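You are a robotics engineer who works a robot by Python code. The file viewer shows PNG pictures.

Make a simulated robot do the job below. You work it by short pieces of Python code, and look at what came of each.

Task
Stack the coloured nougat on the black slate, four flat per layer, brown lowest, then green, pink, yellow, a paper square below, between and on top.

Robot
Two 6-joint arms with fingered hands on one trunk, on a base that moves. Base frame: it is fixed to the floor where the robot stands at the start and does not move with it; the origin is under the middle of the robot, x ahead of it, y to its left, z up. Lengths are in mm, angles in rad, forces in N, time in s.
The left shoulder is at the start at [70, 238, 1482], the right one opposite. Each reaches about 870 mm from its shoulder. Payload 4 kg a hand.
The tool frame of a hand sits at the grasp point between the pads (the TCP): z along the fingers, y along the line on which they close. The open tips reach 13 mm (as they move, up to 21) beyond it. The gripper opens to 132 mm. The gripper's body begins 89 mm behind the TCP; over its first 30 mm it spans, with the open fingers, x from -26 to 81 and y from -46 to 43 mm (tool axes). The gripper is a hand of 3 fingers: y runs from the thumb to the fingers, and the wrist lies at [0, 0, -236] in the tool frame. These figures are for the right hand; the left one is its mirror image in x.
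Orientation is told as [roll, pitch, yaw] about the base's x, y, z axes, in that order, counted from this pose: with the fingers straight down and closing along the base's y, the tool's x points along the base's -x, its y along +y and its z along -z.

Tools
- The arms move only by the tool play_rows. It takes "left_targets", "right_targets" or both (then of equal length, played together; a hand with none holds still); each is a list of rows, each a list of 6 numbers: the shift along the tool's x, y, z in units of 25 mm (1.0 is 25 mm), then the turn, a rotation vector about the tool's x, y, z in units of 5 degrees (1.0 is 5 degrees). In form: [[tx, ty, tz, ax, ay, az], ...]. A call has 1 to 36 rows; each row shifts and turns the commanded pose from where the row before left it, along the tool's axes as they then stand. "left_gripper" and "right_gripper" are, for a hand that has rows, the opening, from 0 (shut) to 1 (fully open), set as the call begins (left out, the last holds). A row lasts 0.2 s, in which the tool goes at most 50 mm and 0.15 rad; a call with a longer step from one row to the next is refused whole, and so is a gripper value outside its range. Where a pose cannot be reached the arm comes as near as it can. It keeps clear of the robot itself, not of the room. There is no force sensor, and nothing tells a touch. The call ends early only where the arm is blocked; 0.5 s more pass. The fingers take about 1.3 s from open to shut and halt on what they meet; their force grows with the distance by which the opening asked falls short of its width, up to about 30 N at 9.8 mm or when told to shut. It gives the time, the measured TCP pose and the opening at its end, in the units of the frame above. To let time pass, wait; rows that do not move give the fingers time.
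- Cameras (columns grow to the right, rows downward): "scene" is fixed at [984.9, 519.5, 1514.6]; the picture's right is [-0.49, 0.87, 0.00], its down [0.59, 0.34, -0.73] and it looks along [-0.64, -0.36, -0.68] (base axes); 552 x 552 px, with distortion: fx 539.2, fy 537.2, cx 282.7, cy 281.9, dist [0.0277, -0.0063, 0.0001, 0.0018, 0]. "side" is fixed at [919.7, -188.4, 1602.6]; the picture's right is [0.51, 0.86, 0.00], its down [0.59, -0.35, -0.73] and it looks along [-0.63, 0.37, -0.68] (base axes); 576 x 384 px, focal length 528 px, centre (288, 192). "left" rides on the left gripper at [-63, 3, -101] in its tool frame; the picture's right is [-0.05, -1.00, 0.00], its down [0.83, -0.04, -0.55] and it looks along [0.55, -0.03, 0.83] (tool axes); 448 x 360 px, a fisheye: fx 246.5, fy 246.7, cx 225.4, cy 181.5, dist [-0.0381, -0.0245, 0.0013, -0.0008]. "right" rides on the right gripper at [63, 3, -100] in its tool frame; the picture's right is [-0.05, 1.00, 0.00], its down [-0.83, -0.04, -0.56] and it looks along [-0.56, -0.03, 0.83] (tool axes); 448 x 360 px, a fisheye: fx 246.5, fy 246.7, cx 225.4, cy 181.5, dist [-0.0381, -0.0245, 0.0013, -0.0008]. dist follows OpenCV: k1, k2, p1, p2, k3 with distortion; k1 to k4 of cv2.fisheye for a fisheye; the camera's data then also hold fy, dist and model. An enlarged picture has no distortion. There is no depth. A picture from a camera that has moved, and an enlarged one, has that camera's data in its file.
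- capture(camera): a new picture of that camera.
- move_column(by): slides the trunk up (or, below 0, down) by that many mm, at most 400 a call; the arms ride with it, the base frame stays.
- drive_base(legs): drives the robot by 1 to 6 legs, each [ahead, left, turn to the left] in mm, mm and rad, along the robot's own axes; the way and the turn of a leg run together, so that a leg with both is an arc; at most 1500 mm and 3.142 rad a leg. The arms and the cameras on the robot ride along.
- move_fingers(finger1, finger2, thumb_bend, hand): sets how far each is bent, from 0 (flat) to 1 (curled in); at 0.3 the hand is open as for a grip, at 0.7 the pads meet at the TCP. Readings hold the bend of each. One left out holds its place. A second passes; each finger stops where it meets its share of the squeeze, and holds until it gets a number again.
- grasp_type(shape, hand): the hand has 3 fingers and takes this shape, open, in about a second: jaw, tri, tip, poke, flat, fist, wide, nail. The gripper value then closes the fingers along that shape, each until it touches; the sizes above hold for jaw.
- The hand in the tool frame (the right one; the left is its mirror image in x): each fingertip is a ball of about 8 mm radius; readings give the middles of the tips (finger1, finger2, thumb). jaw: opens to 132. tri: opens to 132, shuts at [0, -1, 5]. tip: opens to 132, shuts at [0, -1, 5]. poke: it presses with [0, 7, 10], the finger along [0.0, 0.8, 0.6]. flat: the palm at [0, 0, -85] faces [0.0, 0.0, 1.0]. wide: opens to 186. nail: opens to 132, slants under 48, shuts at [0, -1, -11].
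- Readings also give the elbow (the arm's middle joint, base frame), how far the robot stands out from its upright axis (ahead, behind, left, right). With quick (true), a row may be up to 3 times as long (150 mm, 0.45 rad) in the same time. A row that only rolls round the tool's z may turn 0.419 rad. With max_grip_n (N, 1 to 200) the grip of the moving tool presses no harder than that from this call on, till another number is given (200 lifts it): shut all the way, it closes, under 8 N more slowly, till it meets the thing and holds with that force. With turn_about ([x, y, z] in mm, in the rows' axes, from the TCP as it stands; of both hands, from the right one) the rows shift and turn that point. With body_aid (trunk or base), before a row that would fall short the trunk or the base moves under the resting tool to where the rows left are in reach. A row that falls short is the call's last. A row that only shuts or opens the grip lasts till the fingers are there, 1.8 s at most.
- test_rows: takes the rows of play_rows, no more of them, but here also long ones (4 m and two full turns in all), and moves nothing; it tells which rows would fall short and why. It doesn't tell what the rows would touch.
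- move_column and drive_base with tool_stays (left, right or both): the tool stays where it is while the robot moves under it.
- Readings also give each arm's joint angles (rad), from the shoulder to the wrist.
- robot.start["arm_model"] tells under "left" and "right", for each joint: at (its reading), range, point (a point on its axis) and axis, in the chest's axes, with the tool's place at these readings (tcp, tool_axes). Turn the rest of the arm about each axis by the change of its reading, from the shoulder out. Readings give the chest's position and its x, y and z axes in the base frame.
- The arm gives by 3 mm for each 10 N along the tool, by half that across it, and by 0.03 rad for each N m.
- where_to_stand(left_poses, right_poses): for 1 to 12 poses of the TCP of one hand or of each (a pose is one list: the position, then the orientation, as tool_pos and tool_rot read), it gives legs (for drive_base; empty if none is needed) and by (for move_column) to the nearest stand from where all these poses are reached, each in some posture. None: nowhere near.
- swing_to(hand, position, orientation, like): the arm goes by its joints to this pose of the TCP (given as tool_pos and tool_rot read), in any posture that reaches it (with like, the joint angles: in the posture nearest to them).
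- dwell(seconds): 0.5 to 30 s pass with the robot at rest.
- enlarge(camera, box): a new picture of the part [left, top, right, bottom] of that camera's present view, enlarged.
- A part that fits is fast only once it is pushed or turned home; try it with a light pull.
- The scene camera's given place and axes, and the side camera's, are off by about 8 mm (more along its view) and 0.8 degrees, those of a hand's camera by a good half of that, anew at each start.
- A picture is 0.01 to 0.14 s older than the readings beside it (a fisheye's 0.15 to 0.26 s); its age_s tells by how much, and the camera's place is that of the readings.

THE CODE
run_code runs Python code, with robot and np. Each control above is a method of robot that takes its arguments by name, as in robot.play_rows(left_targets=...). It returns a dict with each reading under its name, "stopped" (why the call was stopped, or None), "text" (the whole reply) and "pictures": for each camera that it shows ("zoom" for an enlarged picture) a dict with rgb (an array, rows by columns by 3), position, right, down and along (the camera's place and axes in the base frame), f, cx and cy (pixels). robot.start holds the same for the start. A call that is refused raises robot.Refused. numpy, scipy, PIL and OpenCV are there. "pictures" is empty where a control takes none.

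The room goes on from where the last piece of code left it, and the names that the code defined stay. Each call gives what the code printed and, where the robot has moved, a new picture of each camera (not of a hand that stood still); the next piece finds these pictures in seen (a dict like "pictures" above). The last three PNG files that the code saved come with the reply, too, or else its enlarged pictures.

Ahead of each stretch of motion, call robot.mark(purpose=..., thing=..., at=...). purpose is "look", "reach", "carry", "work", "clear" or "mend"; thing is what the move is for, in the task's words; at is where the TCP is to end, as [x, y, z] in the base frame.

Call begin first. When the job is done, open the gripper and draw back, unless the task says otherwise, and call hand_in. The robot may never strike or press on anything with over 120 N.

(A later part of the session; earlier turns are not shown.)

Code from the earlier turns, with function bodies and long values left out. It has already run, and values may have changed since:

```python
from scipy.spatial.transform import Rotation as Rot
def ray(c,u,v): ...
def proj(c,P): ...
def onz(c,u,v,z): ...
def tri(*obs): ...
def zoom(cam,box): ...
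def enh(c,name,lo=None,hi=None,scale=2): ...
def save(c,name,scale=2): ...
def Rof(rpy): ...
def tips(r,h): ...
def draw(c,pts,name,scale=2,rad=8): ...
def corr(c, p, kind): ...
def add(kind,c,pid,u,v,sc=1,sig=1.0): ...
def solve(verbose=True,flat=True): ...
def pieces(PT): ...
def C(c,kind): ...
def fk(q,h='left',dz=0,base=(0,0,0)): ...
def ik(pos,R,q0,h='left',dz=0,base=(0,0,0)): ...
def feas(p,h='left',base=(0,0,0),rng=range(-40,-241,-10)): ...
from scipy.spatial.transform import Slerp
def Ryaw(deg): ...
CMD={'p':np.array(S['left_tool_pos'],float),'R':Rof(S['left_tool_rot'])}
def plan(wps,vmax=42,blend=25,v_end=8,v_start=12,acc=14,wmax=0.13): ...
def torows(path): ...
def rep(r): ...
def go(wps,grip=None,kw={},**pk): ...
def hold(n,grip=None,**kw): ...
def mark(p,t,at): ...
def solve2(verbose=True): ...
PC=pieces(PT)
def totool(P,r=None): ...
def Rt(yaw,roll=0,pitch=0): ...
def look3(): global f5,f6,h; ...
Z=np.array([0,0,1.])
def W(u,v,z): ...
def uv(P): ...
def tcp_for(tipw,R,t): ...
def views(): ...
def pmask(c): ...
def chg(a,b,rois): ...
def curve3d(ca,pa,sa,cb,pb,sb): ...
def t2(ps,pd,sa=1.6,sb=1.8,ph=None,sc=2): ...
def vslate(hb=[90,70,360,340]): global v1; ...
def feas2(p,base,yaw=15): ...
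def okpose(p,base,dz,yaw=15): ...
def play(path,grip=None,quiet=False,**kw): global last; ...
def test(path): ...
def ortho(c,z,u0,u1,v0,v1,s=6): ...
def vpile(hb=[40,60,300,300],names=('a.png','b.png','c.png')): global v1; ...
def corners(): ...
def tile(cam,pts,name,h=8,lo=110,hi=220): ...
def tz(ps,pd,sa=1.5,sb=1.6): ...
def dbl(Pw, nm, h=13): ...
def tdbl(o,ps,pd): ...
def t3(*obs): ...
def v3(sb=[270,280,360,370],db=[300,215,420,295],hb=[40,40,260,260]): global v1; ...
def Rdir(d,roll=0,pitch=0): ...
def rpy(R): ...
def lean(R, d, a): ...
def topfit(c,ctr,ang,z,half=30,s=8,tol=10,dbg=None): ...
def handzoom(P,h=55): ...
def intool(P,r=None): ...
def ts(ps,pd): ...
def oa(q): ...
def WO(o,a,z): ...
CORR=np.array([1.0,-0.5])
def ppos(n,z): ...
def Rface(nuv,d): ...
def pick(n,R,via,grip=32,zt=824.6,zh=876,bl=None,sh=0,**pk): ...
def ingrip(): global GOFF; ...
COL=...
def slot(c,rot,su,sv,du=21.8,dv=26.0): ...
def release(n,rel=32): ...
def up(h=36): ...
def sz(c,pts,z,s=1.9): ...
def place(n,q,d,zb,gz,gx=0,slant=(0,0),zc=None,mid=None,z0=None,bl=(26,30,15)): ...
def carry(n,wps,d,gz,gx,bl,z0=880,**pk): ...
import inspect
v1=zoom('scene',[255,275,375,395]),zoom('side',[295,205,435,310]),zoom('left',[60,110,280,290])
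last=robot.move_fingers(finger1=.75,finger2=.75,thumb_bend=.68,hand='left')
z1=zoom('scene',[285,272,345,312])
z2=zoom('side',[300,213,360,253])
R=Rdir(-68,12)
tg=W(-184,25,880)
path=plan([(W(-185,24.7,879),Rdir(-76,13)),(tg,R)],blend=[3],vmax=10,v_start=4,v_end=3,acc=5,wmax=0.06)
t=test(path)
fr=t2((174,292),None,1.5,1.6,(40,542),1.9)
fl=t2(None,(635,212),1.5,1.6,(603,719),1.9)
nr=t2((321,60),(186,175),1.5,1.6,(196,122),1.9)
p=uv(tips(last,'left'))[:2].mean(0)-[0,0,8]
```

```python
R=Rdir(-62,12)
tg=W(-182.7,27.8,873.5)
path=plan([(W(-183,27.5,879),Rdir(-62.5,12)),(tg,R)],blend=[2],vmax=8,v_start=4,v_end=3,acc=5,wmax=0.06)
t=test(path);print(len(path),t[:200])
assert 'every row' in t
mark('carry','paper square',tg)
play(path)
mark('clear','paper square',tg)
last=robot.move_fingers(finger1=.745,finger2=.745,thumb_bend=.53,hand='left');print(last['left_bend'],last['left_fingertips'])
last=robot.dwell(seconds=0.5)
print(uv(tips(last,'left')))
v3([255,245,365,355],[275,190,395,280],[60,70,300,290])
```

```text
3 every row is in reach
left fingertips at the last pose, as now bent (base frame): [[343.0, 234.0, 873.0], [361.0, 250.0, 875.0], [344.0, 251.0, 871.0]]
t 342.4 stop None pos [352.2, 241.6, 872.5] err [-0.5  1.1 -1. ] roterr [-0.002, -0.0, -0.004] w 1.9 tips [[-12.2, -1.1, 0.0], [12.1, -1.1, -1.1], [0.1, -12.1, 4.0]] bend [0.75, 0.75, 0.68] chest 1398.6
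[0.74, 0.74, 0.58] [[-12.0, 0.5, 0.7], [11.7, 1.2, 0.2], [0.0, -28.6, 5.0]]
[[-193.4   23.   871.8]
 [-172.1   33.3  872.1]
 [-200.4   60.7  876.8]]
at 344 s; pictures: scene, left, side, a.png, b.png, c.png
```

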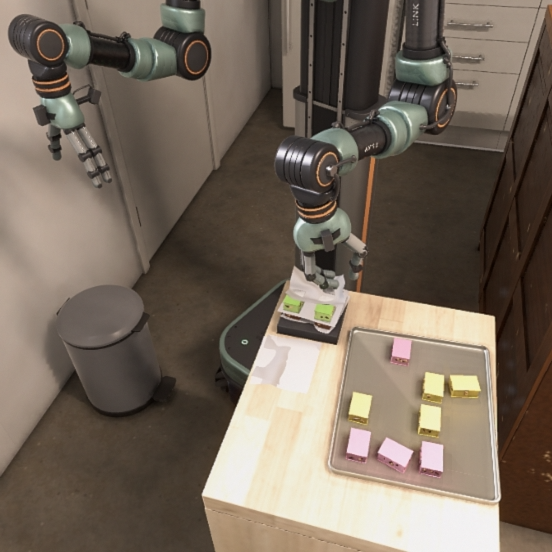

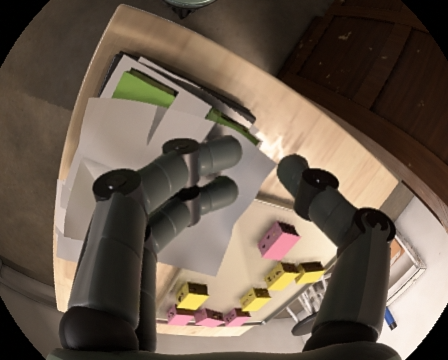

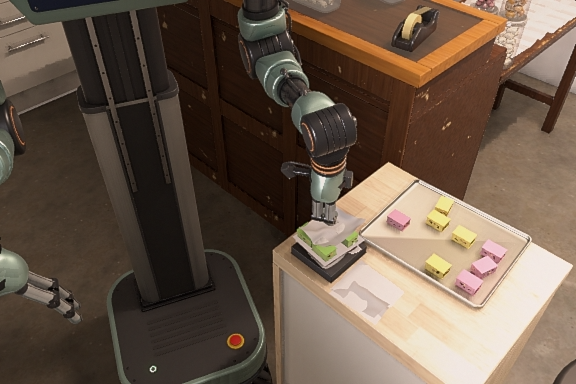

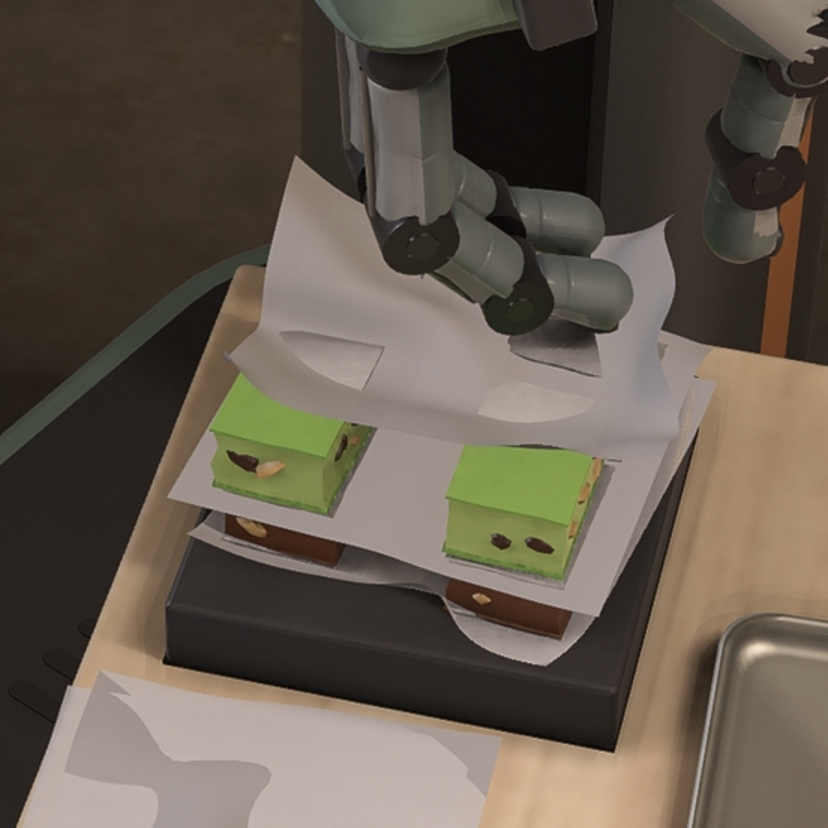

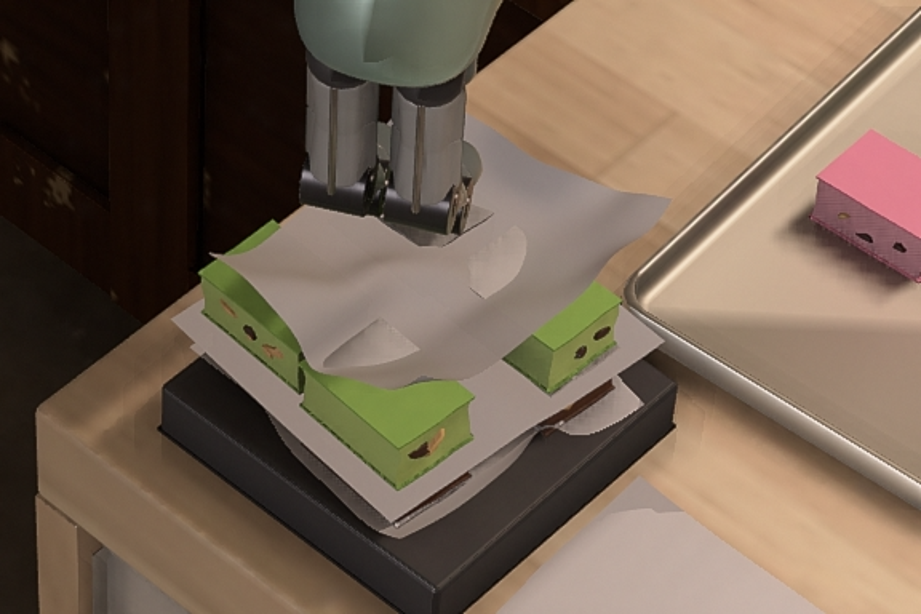

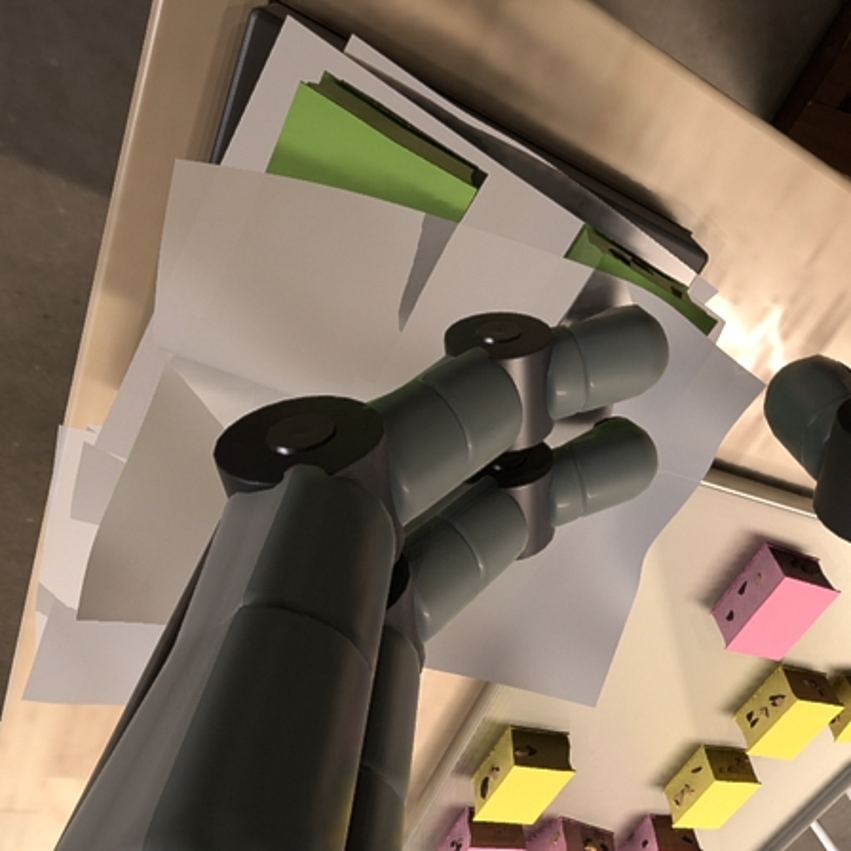

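```python
fr=t2((225,354),None,1.5,1.6,(76,619),1.9)
fl=t2(None,(670,199),1.5,1.6,(596,706),1.9)
nr=t2((297,156),(208,253),1.5,1.6,(175,160),1.9)
nl=t2((673,213),None,1.5,1.6,(764,386),1.9)
Q=np.array([nr,fr,fl,nl]);print(Q.mean(0),[round(np.linalg.norm(Q[i]-Q[(i+1)%4]),1) for i in range(4)],[round(np.degrees(np.arctan2(*(Q[(i+1)%4]-Q[i])[1::-1])),1) for i in range(4)])
```

```text
[-121.   -39.9  885. ] [np.float64(0.3), np.float64(0.3)]
[-116.8   56.8  882.8] [np.float64(0.4), np.float64(0.4)]
[-194.5  -43.3  879.6] [np.float64(0.2), np.float64(1.1), np.float64(1.0)]
[-198.3   45.   878.3] [np.float64(0.2), np.float64(0.2)]
[-157.7    4.7  881.4] [np.float64(73.8), np.float64(96.9), np.float64(82.5), np.float64(88.4)] [np.float64(2.6), np.float64(87.5), np.float64(-171.7), np.float64(-87.6)]
at 344 s; pictures: none, as the robot has not moved
```

```python
def statfit(n):
    out=[]
    for cam in ('scene','side'):
        c0=C(robot.capture(camera=cam)['pictures'][cam],cam);q=proj(c0,PC[n]['c'])[0];x,y=int(q[0]),int(q[1])
        c=C(zoom(cam,[x-32,y-32,x+32,y+32]),cam)
        p,a,s=topfit(c,PC[n]['c'],PC[n]['ang'],823);out.append((uv(p),a,s))
    return out
for n in ['r0c1','r3c0','r3c1','r3c2','r1c2','r1c3','r2c0','r2c2']:
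    o=statfit(n);print(n,uv(PC[n]['c'])[:2],round(PC[n]['ang'],1),'|',[(x[0][:2].round(1).tolist(),round(float(x[1]),1),np.round(x[2],1).tolist()) for x in o])
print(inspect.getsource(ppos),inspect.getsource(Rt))
z=zoom('scene',[325,320,505,500]);save(z,'a.png',1.6)
```

```text
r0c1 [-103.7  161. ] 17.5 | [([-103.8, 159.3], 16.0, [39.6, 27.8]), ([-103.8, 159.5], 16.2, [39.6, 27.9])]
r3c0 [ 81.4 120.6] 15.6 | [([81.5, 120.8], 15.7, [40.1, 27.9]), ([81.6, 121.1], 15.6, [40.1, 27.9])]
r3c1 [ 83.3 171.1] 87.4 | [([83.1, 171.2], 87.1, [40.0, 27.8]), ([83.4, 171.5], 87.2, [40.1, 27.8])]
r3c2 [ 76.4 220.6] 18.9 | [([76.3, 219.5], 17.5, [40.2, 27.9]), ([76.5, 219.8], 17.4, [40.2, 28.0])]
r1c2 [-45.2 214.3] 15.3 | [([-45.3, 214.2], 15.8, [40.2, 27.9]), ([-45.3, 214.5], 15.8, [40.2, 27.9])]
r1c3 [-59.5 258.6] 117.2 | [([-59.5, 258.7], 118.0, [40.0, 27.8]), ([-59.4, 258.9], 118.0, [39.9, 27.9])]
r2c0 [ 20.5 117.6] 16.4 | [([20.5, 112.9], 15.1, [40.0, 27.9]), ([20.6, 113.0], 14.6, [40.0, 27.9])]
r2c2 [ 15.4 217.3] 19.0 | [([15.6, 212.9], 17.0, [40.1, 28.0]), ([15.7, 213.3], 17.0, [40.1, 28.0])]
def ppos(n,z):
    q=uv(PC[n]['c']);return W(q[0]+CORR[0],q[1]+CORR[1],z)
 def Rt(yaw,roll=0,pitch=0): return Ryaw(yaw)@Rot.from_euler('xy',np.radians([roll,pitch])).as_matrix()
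at 344 s; pictures: a.png
```

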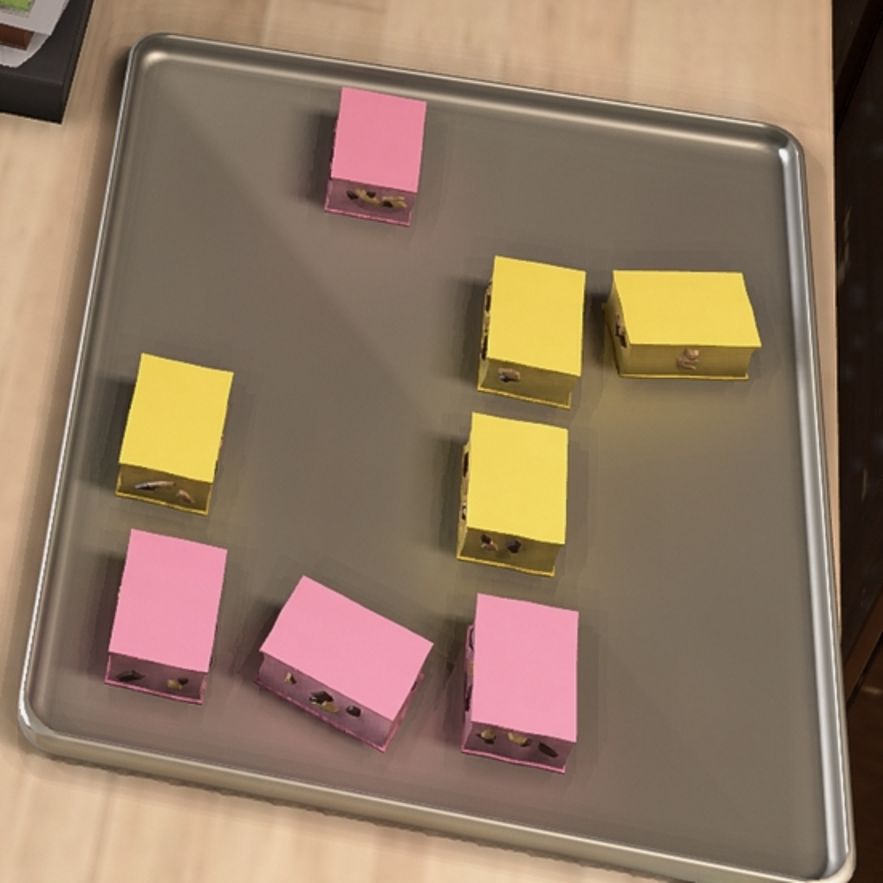

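```python
for n in ['r0c1','r3c0','r3c1','r3c2','r1c2','r1c3','r2c0','r2c2']:
    o=statfit(n);PC[n]['c']=W(*np.mean([x[0] for x in o],0));PC[n]['ang']=float(np.mean([x[1] for x in o]))
print(CORR)
path=plan([(W(-179,28,895),Rdir(-64,10)),(W(-172,40,912),Rdir(-68,7))],blend=[8],vmax=16,v_start=6,v_end=14,acc=8)
assert 'every row' in test(path)
mark('clear','paper square',path[-1][0])
play(path,quiet=True)
n='r0c1';R=Rt(PC[n]['ang']-180)
pick(n,R,[(W(-125,110,905),Rdir(-82,2))],bl=[30])
last=robot.dwell(seconds=0.5)
g=ingrip()
v3([265,255,355,345],[290,200,380,270],[60,70,300,290])
```

```text
[ 1.  -0.5]
w 27.9 [-103.1  160.1  824.9] aim [-102.8  158.9  824.6]
in tool [0.2 2.7 1.9] dang -2.2 (np.float64(39.375), np.float64(26.5))
at 350 s; pictures: scene, left, side, a.png, b.png, c.png
```

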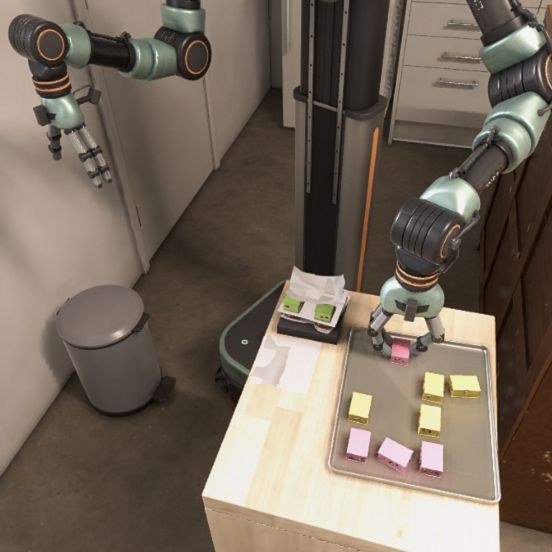

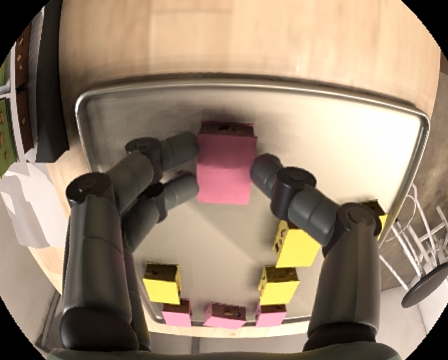

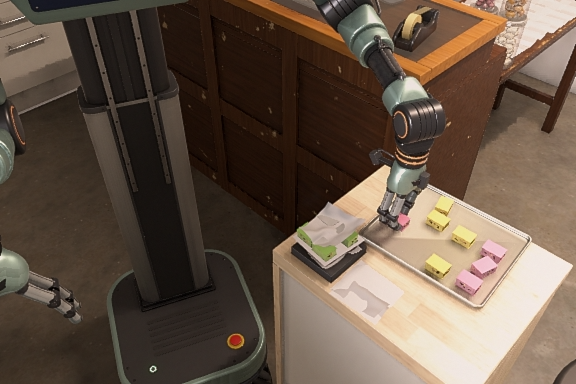

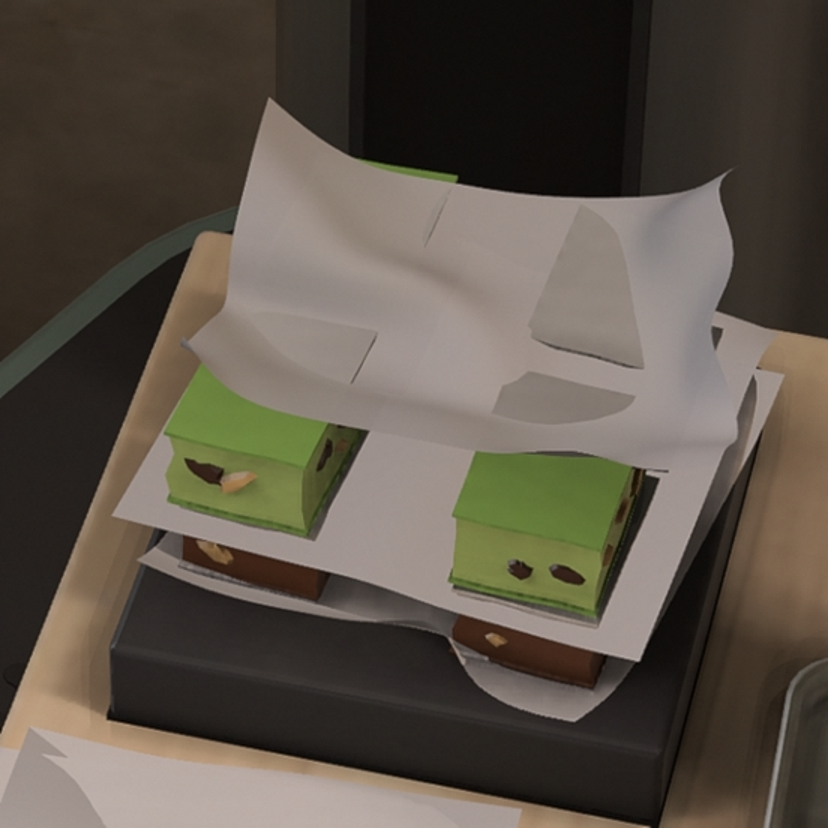

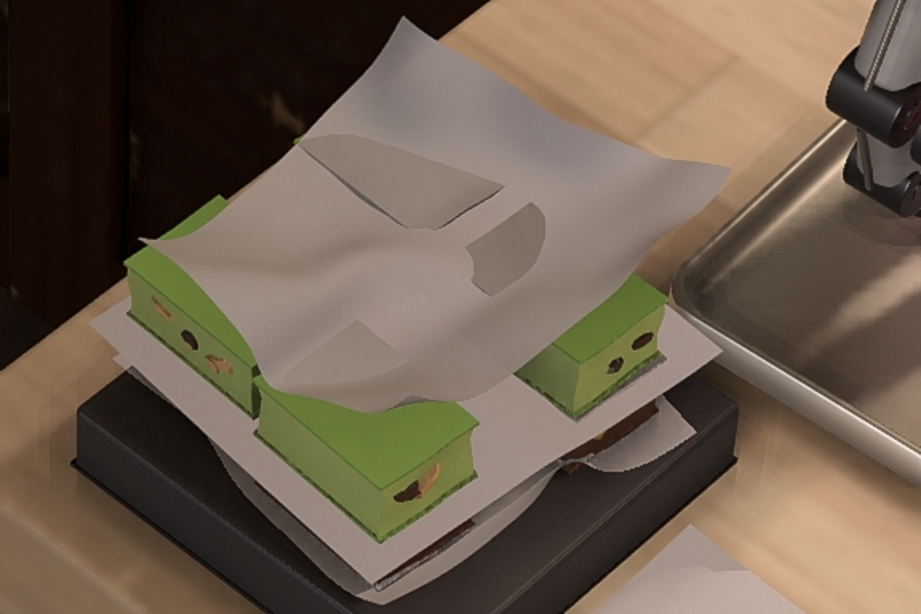

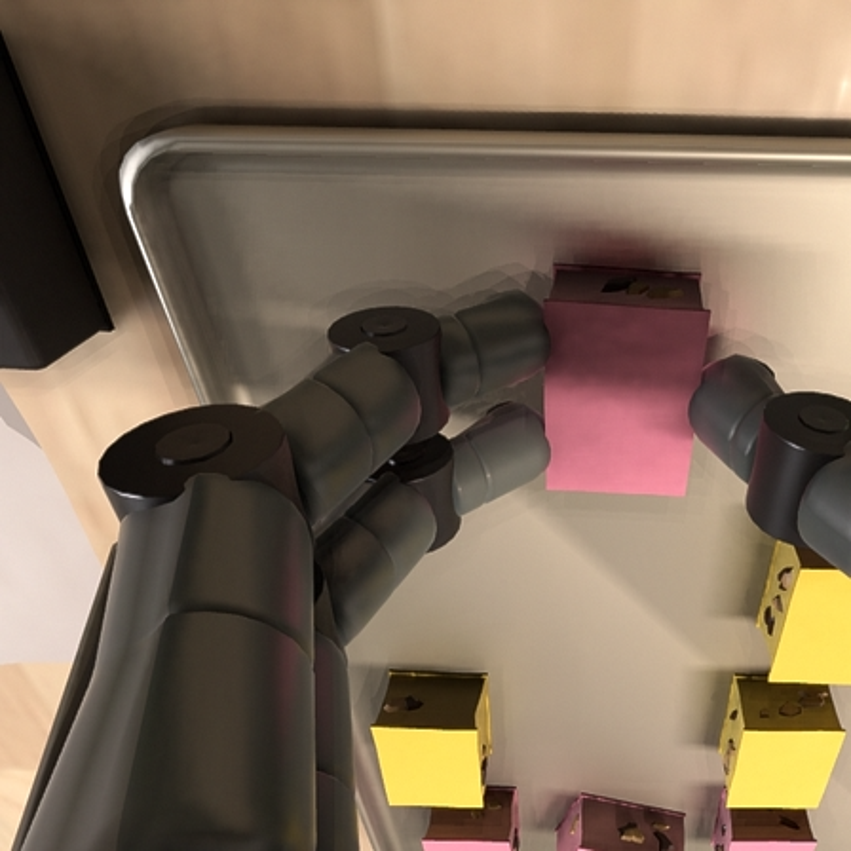

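```python
print(last['left_fingertips'])
def t3(a,b): return t2(a,b,1.5,1.6)
nr=t3((269,97),(138,238));nl=t3((734,168),(403,16));fl=t3((735,445),(731,168));fr=t3((181,344),(400,404))
print('green: NR near-left top');t3((458,176),(223,195))
print('NL far-right');t3((530,332),(425,230))
print('FR near-left');t3((378,333),(358,319))
print('FR far');t3((165,434),(381,489));t3((305,465),(479,421))
print('FL far');t3((452,515),(580,363));t3((602,548),(668,297))
print('NR right');print(uv(onz(C(v1[1],'side'),124/1.6,264/1.6,857.5)),uv(onz(C(v1[1],'side'),254/1.6,371/1.6,857.5)),uv(onz(C(v1[1],'side'),254/1.6,381/1.6,857.5)))
```

```text
[[-11.6, 20.1, 4.8], [11.9, 20.8, 4.6], [-0.4, -20.8, 2.9]]
[-195.1  -43.6  879.2] [np.float64(0.1), np.float64(0.1)]
[-199.1   45.7  878.7] [np.float64(0.9), np.float64(0.9)]
[-118.8   59.2  883.2] [np.float64(2.2), np.float64(2.2)]
[-123.5  -41.2  881.9] [np.float64(0.1), np.float64(0.1)]
green: NR near-left top
[-203.    -8.2  859.9] [np.float64(0.1), np.float64(0.1)]
NL far-right
[-164.2   14.6  860.3] [np.float64(0.1), np.float64(0.1)]
FR near-left
[-158.7  -13.2  858.2] [np.float64(0.1), np.float64(0.1)]
FR far
[-123.9  -44.8  857.7] [np.float64(0.1), np.float64(0.1)]
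[-120.8  -17.6  859.4] [np.float64(0.0), np.float64(0.0)]
FL far
[-116.9   10.7  857.8] [np.float64(0.1), np.float64(0.1)]
[-115.5   38.4  857.8] [np.float64(0.1), np.float64(0.1)]
NR right
[-205.6  -36.7  857.5] [-164.7  -39.3  857.5] [-162.8  -41.4  857.5]
at 350 s; pictures: none, as the robot has not moved
```

```python
SL={k:slot((-160,2),-3,*s) for k,s in dict(FR=(1,-1),NR=(-1,-1),FL=(1,1),NL=(-1,1)).items()};print(SL)
q=SL['FR']
carry('r0c1',[(-125,95,897),(q[0]-12,q[1]+2,897),(q[0]-9,q[1],878),(q[0]-2.5,q[1],868),(q[0],q[1],859.2)],-93,19.2,0.2,[26,30,14,5,4],z0=885)
last=robot.dwell(seconds=0.5)
v3([265,255,355,345],[290,200,380,270],[60,70,300,290])
```

```text
{'FR': array([-139.6,  -25.1]), 'NR': array([-183.1,  -22.8]), 'FL': array([-136.9,   26.8]), 'NL': array([-180.4,   29.1])}
piece at [-140.5  -24.   859.4] want (np.float64(-139.59061100466684), np.float64(-25.105291749715096), 859.2) w 27.6
at 353 s; pictures: scene, left, side, a.png, b.png, c.png
```

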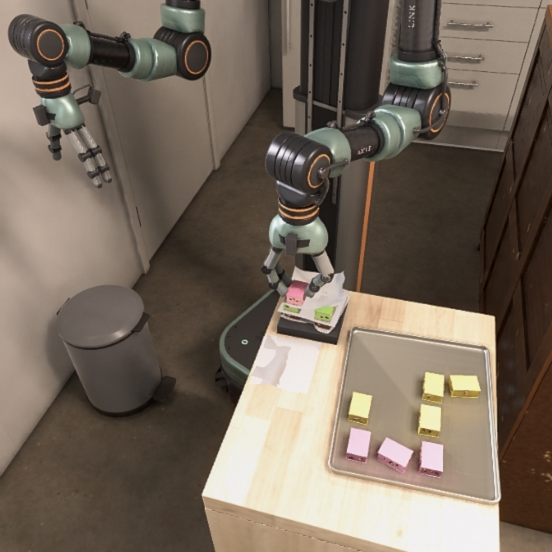

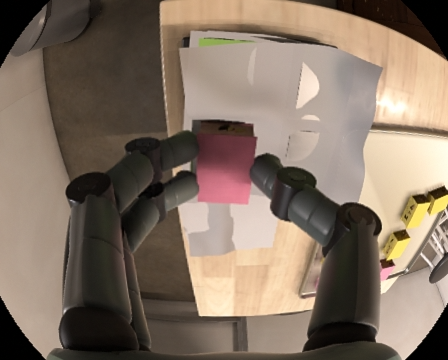

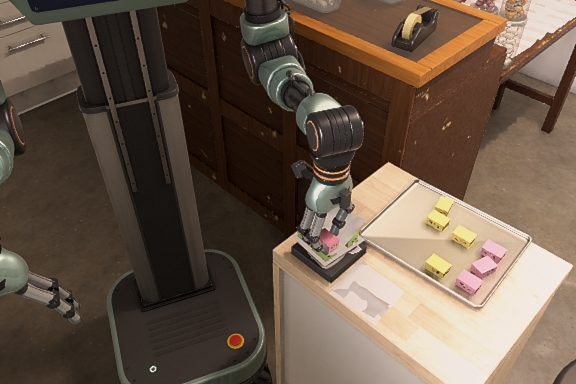

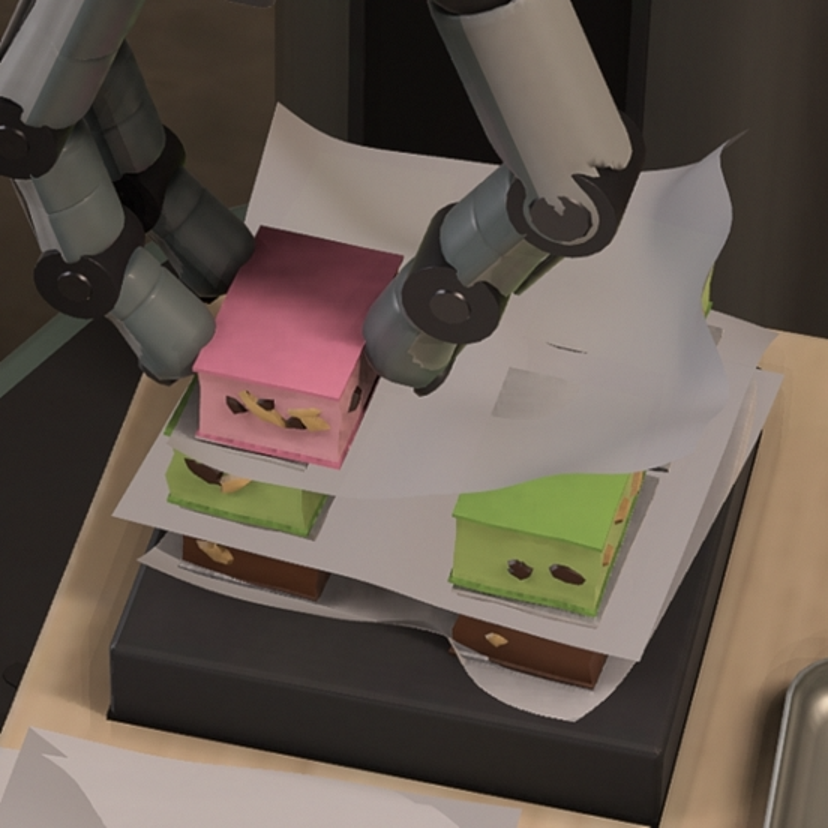

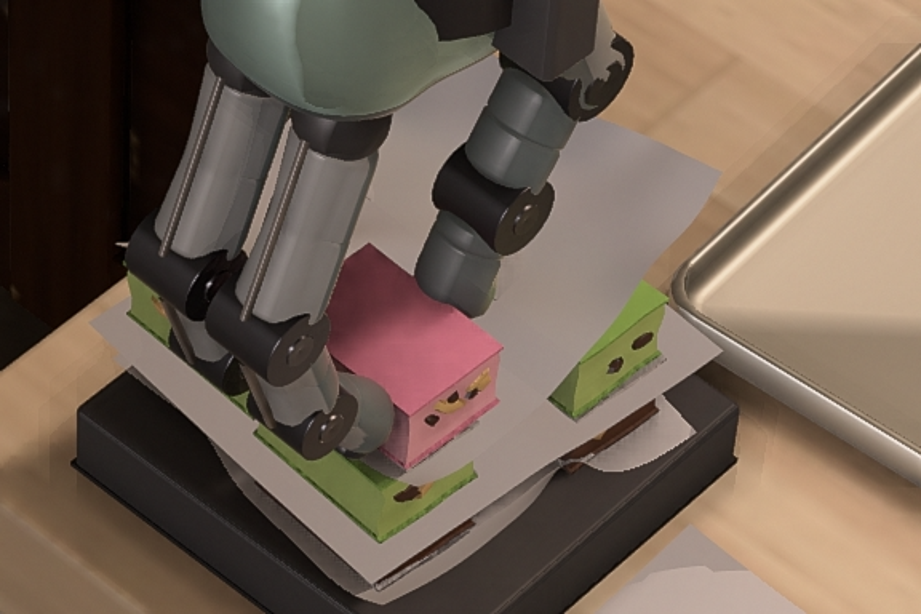

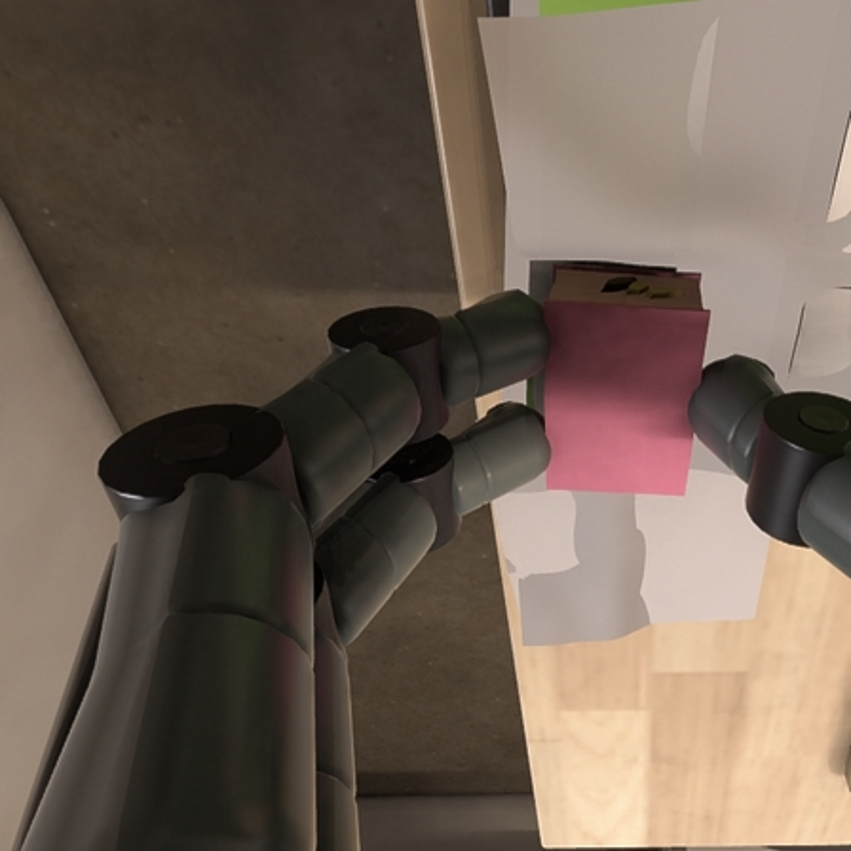

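```python
n='r3c1';R=Rt(PC[n]['ang']-180)
via=[up(40),(W(-40,70,912),Rdir(-60))]
wp=via+[(ppos(n,876),R),(ppos(n,824.6),R)]
print(test(plan(wp,blend=[18,40,22],v_end=5,v_start=7,wmax=0.145))[:300])
release('r0c1')
pick(n,R,via,bl=[18,40])
last=robot.dwell(seconds=0.5)
g=ingrip();print(last['left_fingertips'])
v3([265,255,355,345],[290,200,380,270],[60,70,300,290])
```

```text
every row is in reach
left fingertips at the last pose, as now bent (base frame): [[594.0, 434.0, 819.0], [597.0, 458.0, 819.0], [554.0, 448.0, 821.0]]
w 27.0 [ 85.1 170.1 823. ] aim [ 84.2 170.9 824.6]
in tool [-0.5  2.1  0. ] dang 0.1 (np.float64(39.0), np.float64(27.0))
[[-11.9, 20.4, 5.1], [12.0, 20.6, 5.3], [-0.1, -20.5, 2.5]]
at 360 s; pictures: scene, left, side, a.png, b.png, c.png
```

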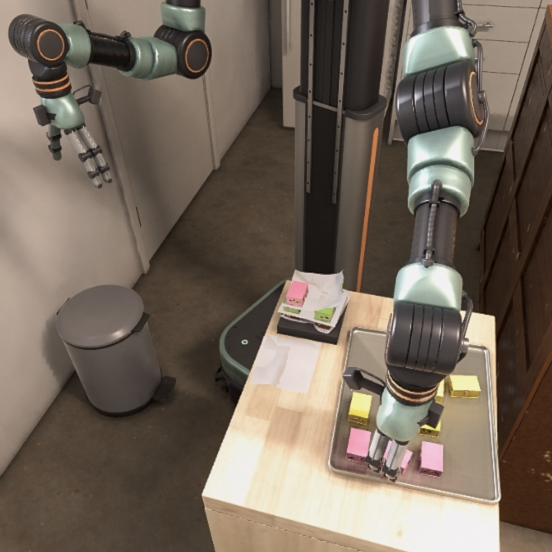

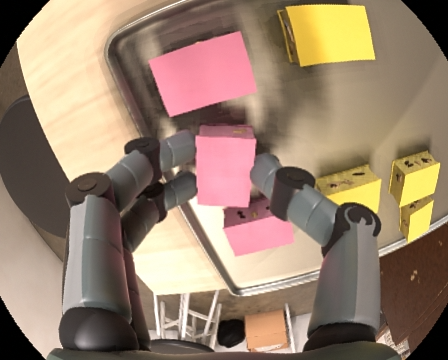

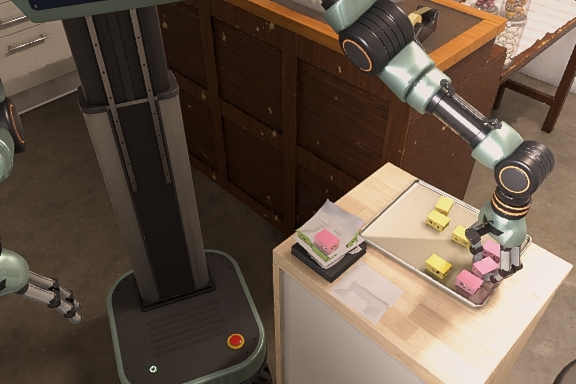

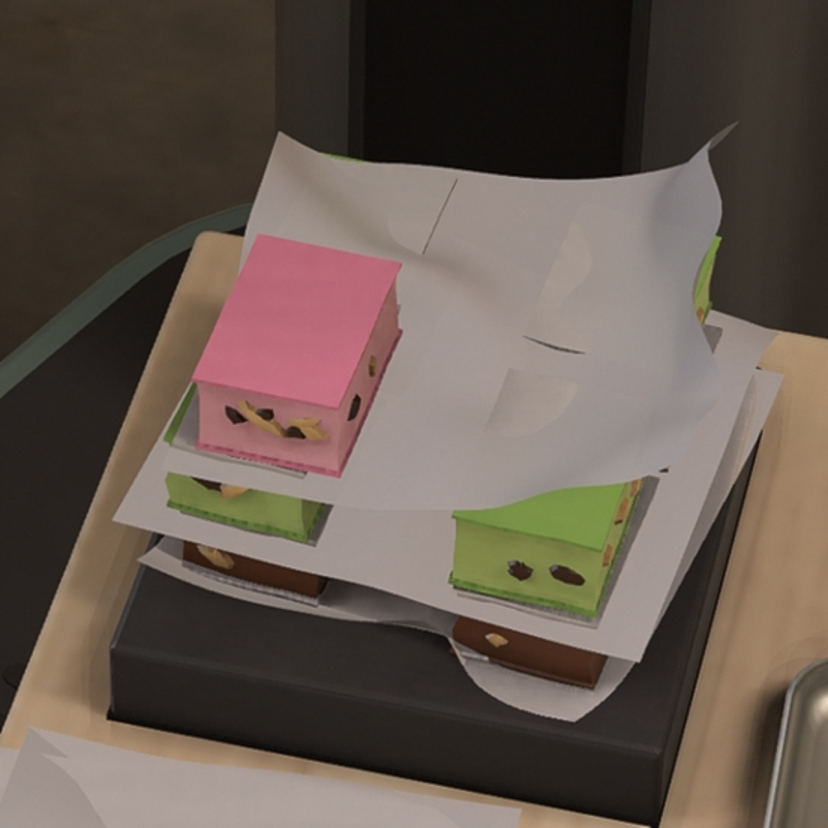

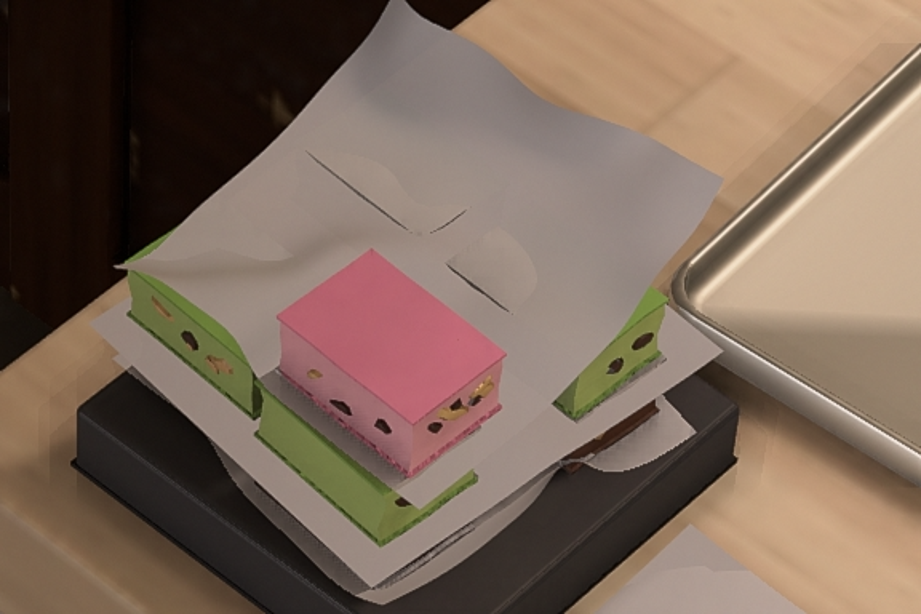

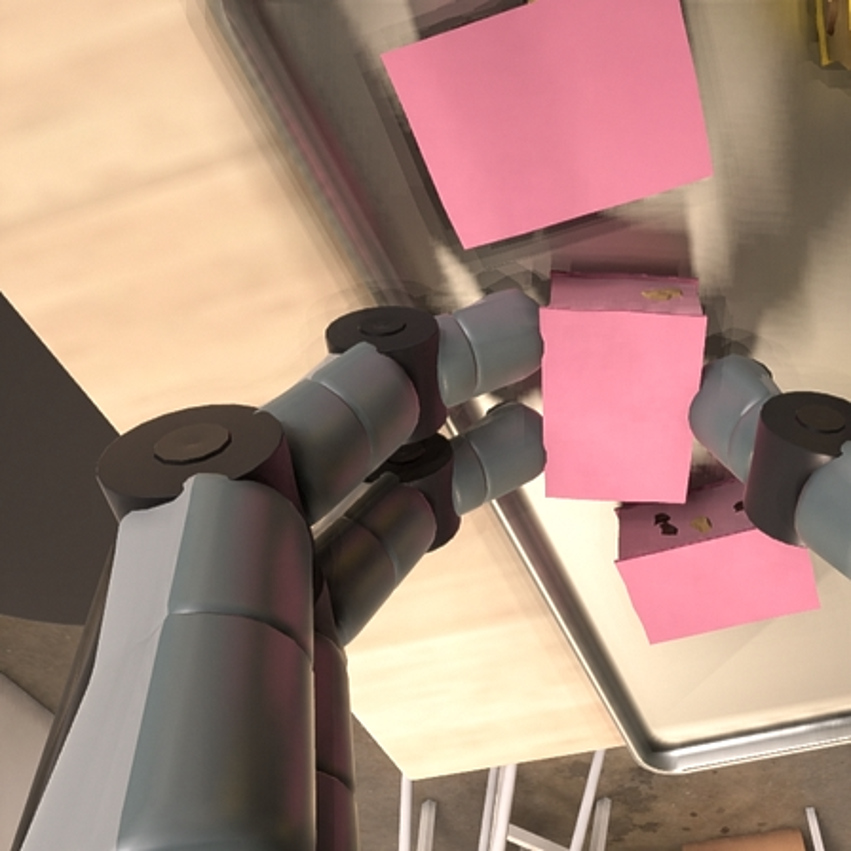

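```python
P=np.array([t3((259,234),(277,317)),t3((402,264),(373,249)),t3((349,402),(507,355)),t3((192,380),(413,424))]);print(P.mean(0),np.degrees(np.arctan2(*((P[2]+P[3]-P[0]-P[1])[1::-1]))))
print('sheet');t3((279,130),(113,267));t3((739,121),(399,-5));t3((163,470),(418,507));t3((712,410),(723,179))
```

```text
[-161.3  -36.8  875.5] [np.float64(0.2), np.float64(0.2)]
[-159.3   -9.   876.4] [np.float64(0.1), np.float64(0.1)]
[-121.3  -10.2  875.4] [np.float64(1.2), np.float64(1.2)]
[-121.6  -38.8  875.1] [np.float64(0.1), np.float64(0.1)]
[-140.9  -23.7  875.6] -2.3439280465736156
sheet
[-202.4  -43.6  864.6] [np.float64(0.1), np.float64(0.1)]
[-200.8   45.   886.8] [np.float64(0.8), np.float64(0.8)]
[-115.4  -42.8  857.3] [np.float64(0.2), np.float64(0.2)]
[-118.    53.6  888.1] [np.float64(4.7), np.float64(4.7)]
at 360 s; pictures: none, as the robot has not moved
```

```python
q=np.array([-184.0,-23.2])
def carry2(n,wps,d,gz,gx,bl,z0=880,fr=None,**pk):
    R=Rdir(d);R0=CMD['R'];p0=CMD['p'].copy();p0[2]=z0
    sl=Slerp([0,1],Rot.from_matrix([R0,R]));fr=fr or []
    wp=[(p0,R0)]+[(W(q[0],q[1],q[2]+gz)-R[:,0]*gx,sl(fr[i]).as_matrix() if i<len(fr) else R) for i,q in enumerate(wps)]
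    path=plan(wp,blend=bl,v_start=8,v_end=4,wmax=0.145,**pk);t=test(path)
    assert 'every row' in t,t
    mark('carry',COL[n]+' nougat',wp[-1][0])
    play(path,quiet=True);print(len(path),'piece at',uv(np.array(last['left_tool_pos'])+R[:,0]*gx-Z*gz),'want',np.round(wps[-1],1),'w',last['left_gripper_width'])
carry2('r3c1',[(-80,60,901),(q[0]-1,q[1],901),(q[0],q[1],858.3)],-92.5,17.8,-0.5,[26,30,16],z0=880,fr=[.75])
last=robot.dwell(seconds=0.5)
v3([265,255,355,345],[290,200,380,270],[60,70,300,290])
```

```text
17 piece at [-185.1  -24.3  857.8] want [-184.   -23.2  858.3] w 25.1
at 366 s; pictures: scene, left, side, a.png, b.png, c.png
```

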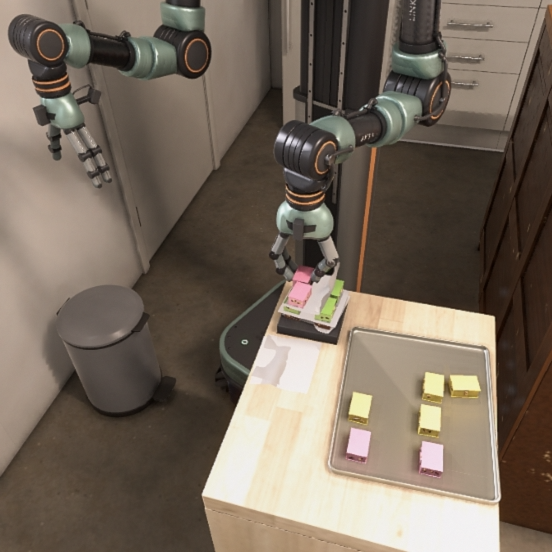

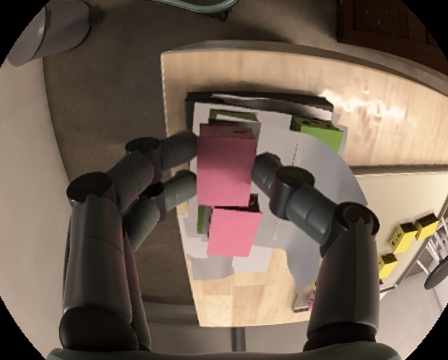

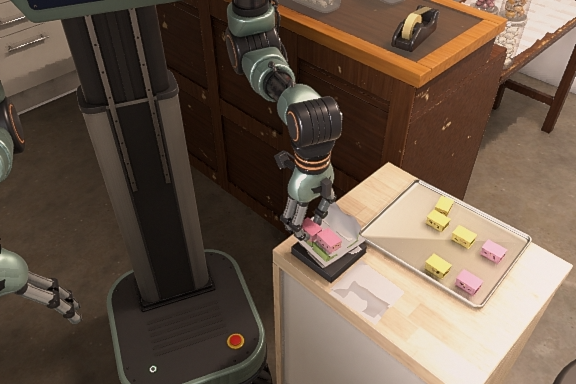

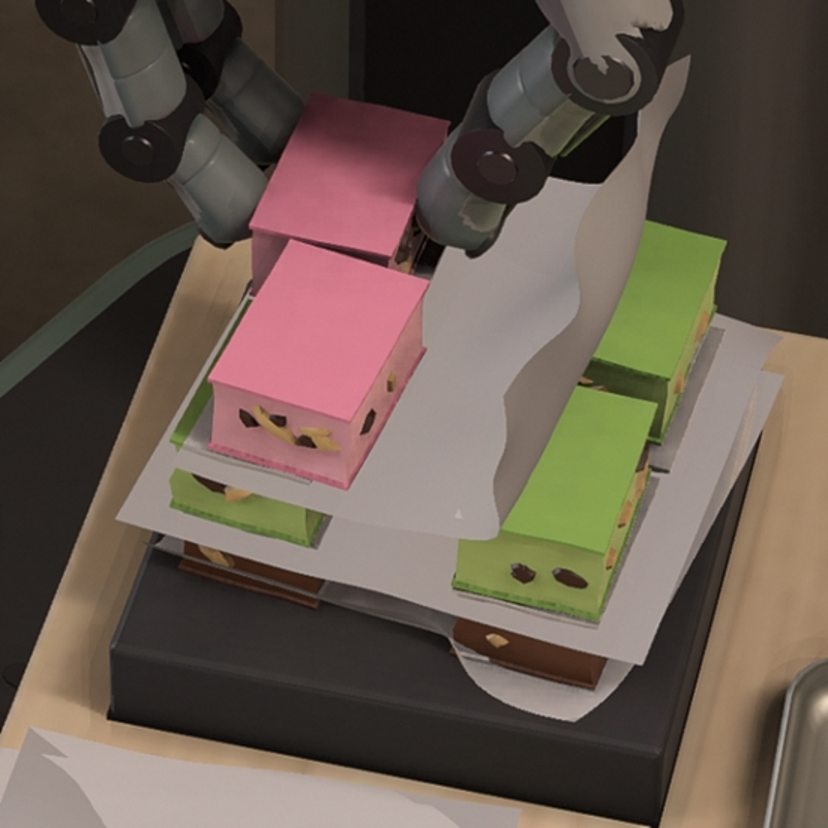

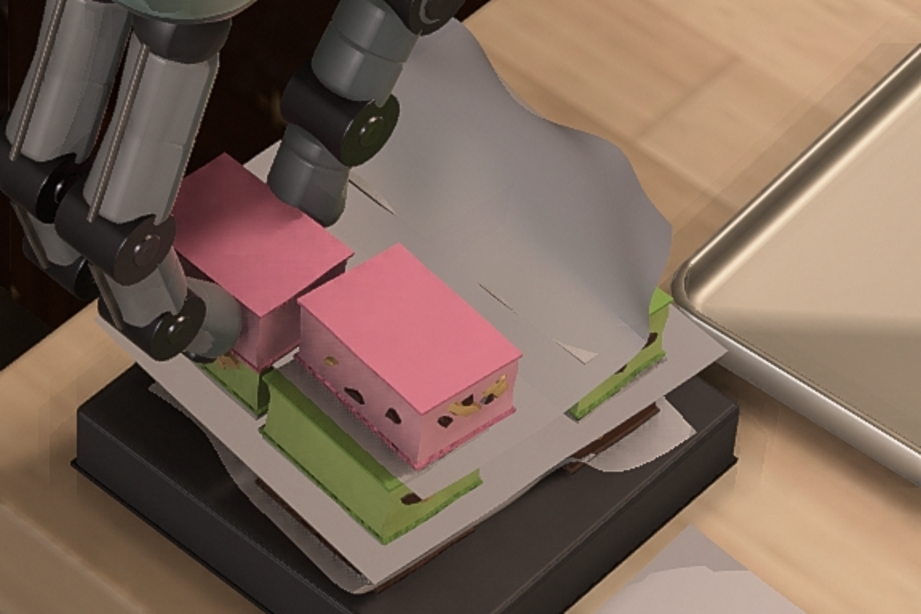

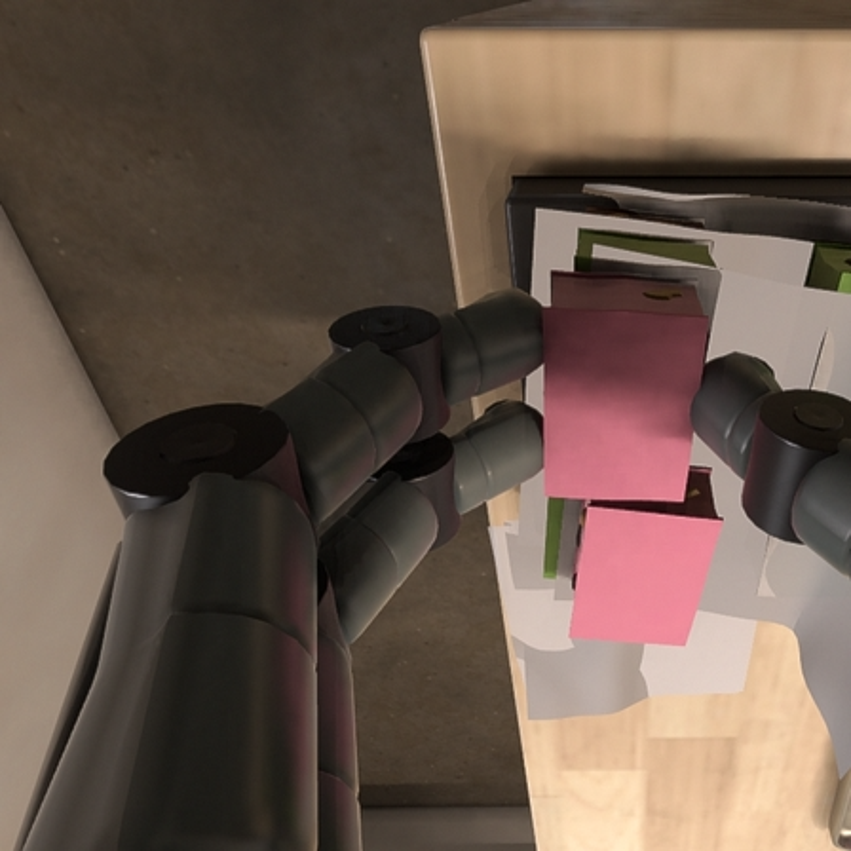

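```python
print(last['left_fingertips'],last['left_bend'],uv(last['left_tool_pos']),uv(CMD['p']))
print('pinkFR');P=np.array([t3((290,238),(297,300)),t3((430,280),(401,242)),t3((352,420),(523,355)),t3((208,378),(422,414))]);print(P.mean(0),np.degrees(np.arctan2(*((P[2]+P[3]-P[0]-P[1])[1::-1]))))
print('pinkNR');t3((449,120),(224,153));t3((393,256),(354,254));t3((250,225),(259,317))
print('green FR bottom');t3((169,503),(386,545));t3((311,545),(482,480))
print('X1');t3((116,520),(378,585));t3((643,664),(727,350))
print('X2');t3((690,55),(440,5));t3((497,535),(671,228))
z1=zoom('scene',[272,295,322,340]);z2=zoom('side',[290,225,350,275]);save(z1,'a.png',1.6);save(z2,'b.png',1.6)
```

```text
[[-11.9, 20.4, 5.1], [12.0, 20.6, 5.3], [-0.7, -20.7, 3.6]] [0.62, 0.62, 0.63] [-184.6  -24.1  875.8] [-183.5  -23.2  876.1]
pinkFR
[-161.2  -30.8  876.1] [np.float64(0.1), np.float64(0.1)]
[-156.6   -3.1  876.1] [np.float64(0.1), np.float64(0.1)]
[-118.2   -8.5  875.4] [np.float64(0.3), np.float64(0.3)]
[-121.8  -35.9  876. ] [np.float64(0.1), np.float64(0.1)]
[-139.4  -19.6  875.9] -7.671659900165248
pinkNR
[-201.6   -9.9  875.3] [np.float64(0.0), np.float64(0.0)]
[-162.4  -11.6  874.7] [np.float64(0.3), np.float64(0.3)]
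[-164.2  -39.2  874.9] [np.float64(0.0), np.float64(0.0)]
green FR bottom
[-122.2  -44.   840.9] [np.float64(0.3), np.float64(0.3)]
[-119.6  -16.1  840. ] [np.float64(0.0), np.float64(0.0)]
X1
[-116.7  -52.6  839.9] [np.float64(0.1), np.float64(0.1)]
[-105.4   48.7  840.6] [np.float64(0.0), np.float64(0.0)]
X2
[-183.5   35.2  909.5] [np.float64(6.0), np.float64(6.0)]
[-103.7   26.3  883.2] [np.float64(10.5), np.float64(10.5)]
at 367 s; pictures: a.png, b.png
```

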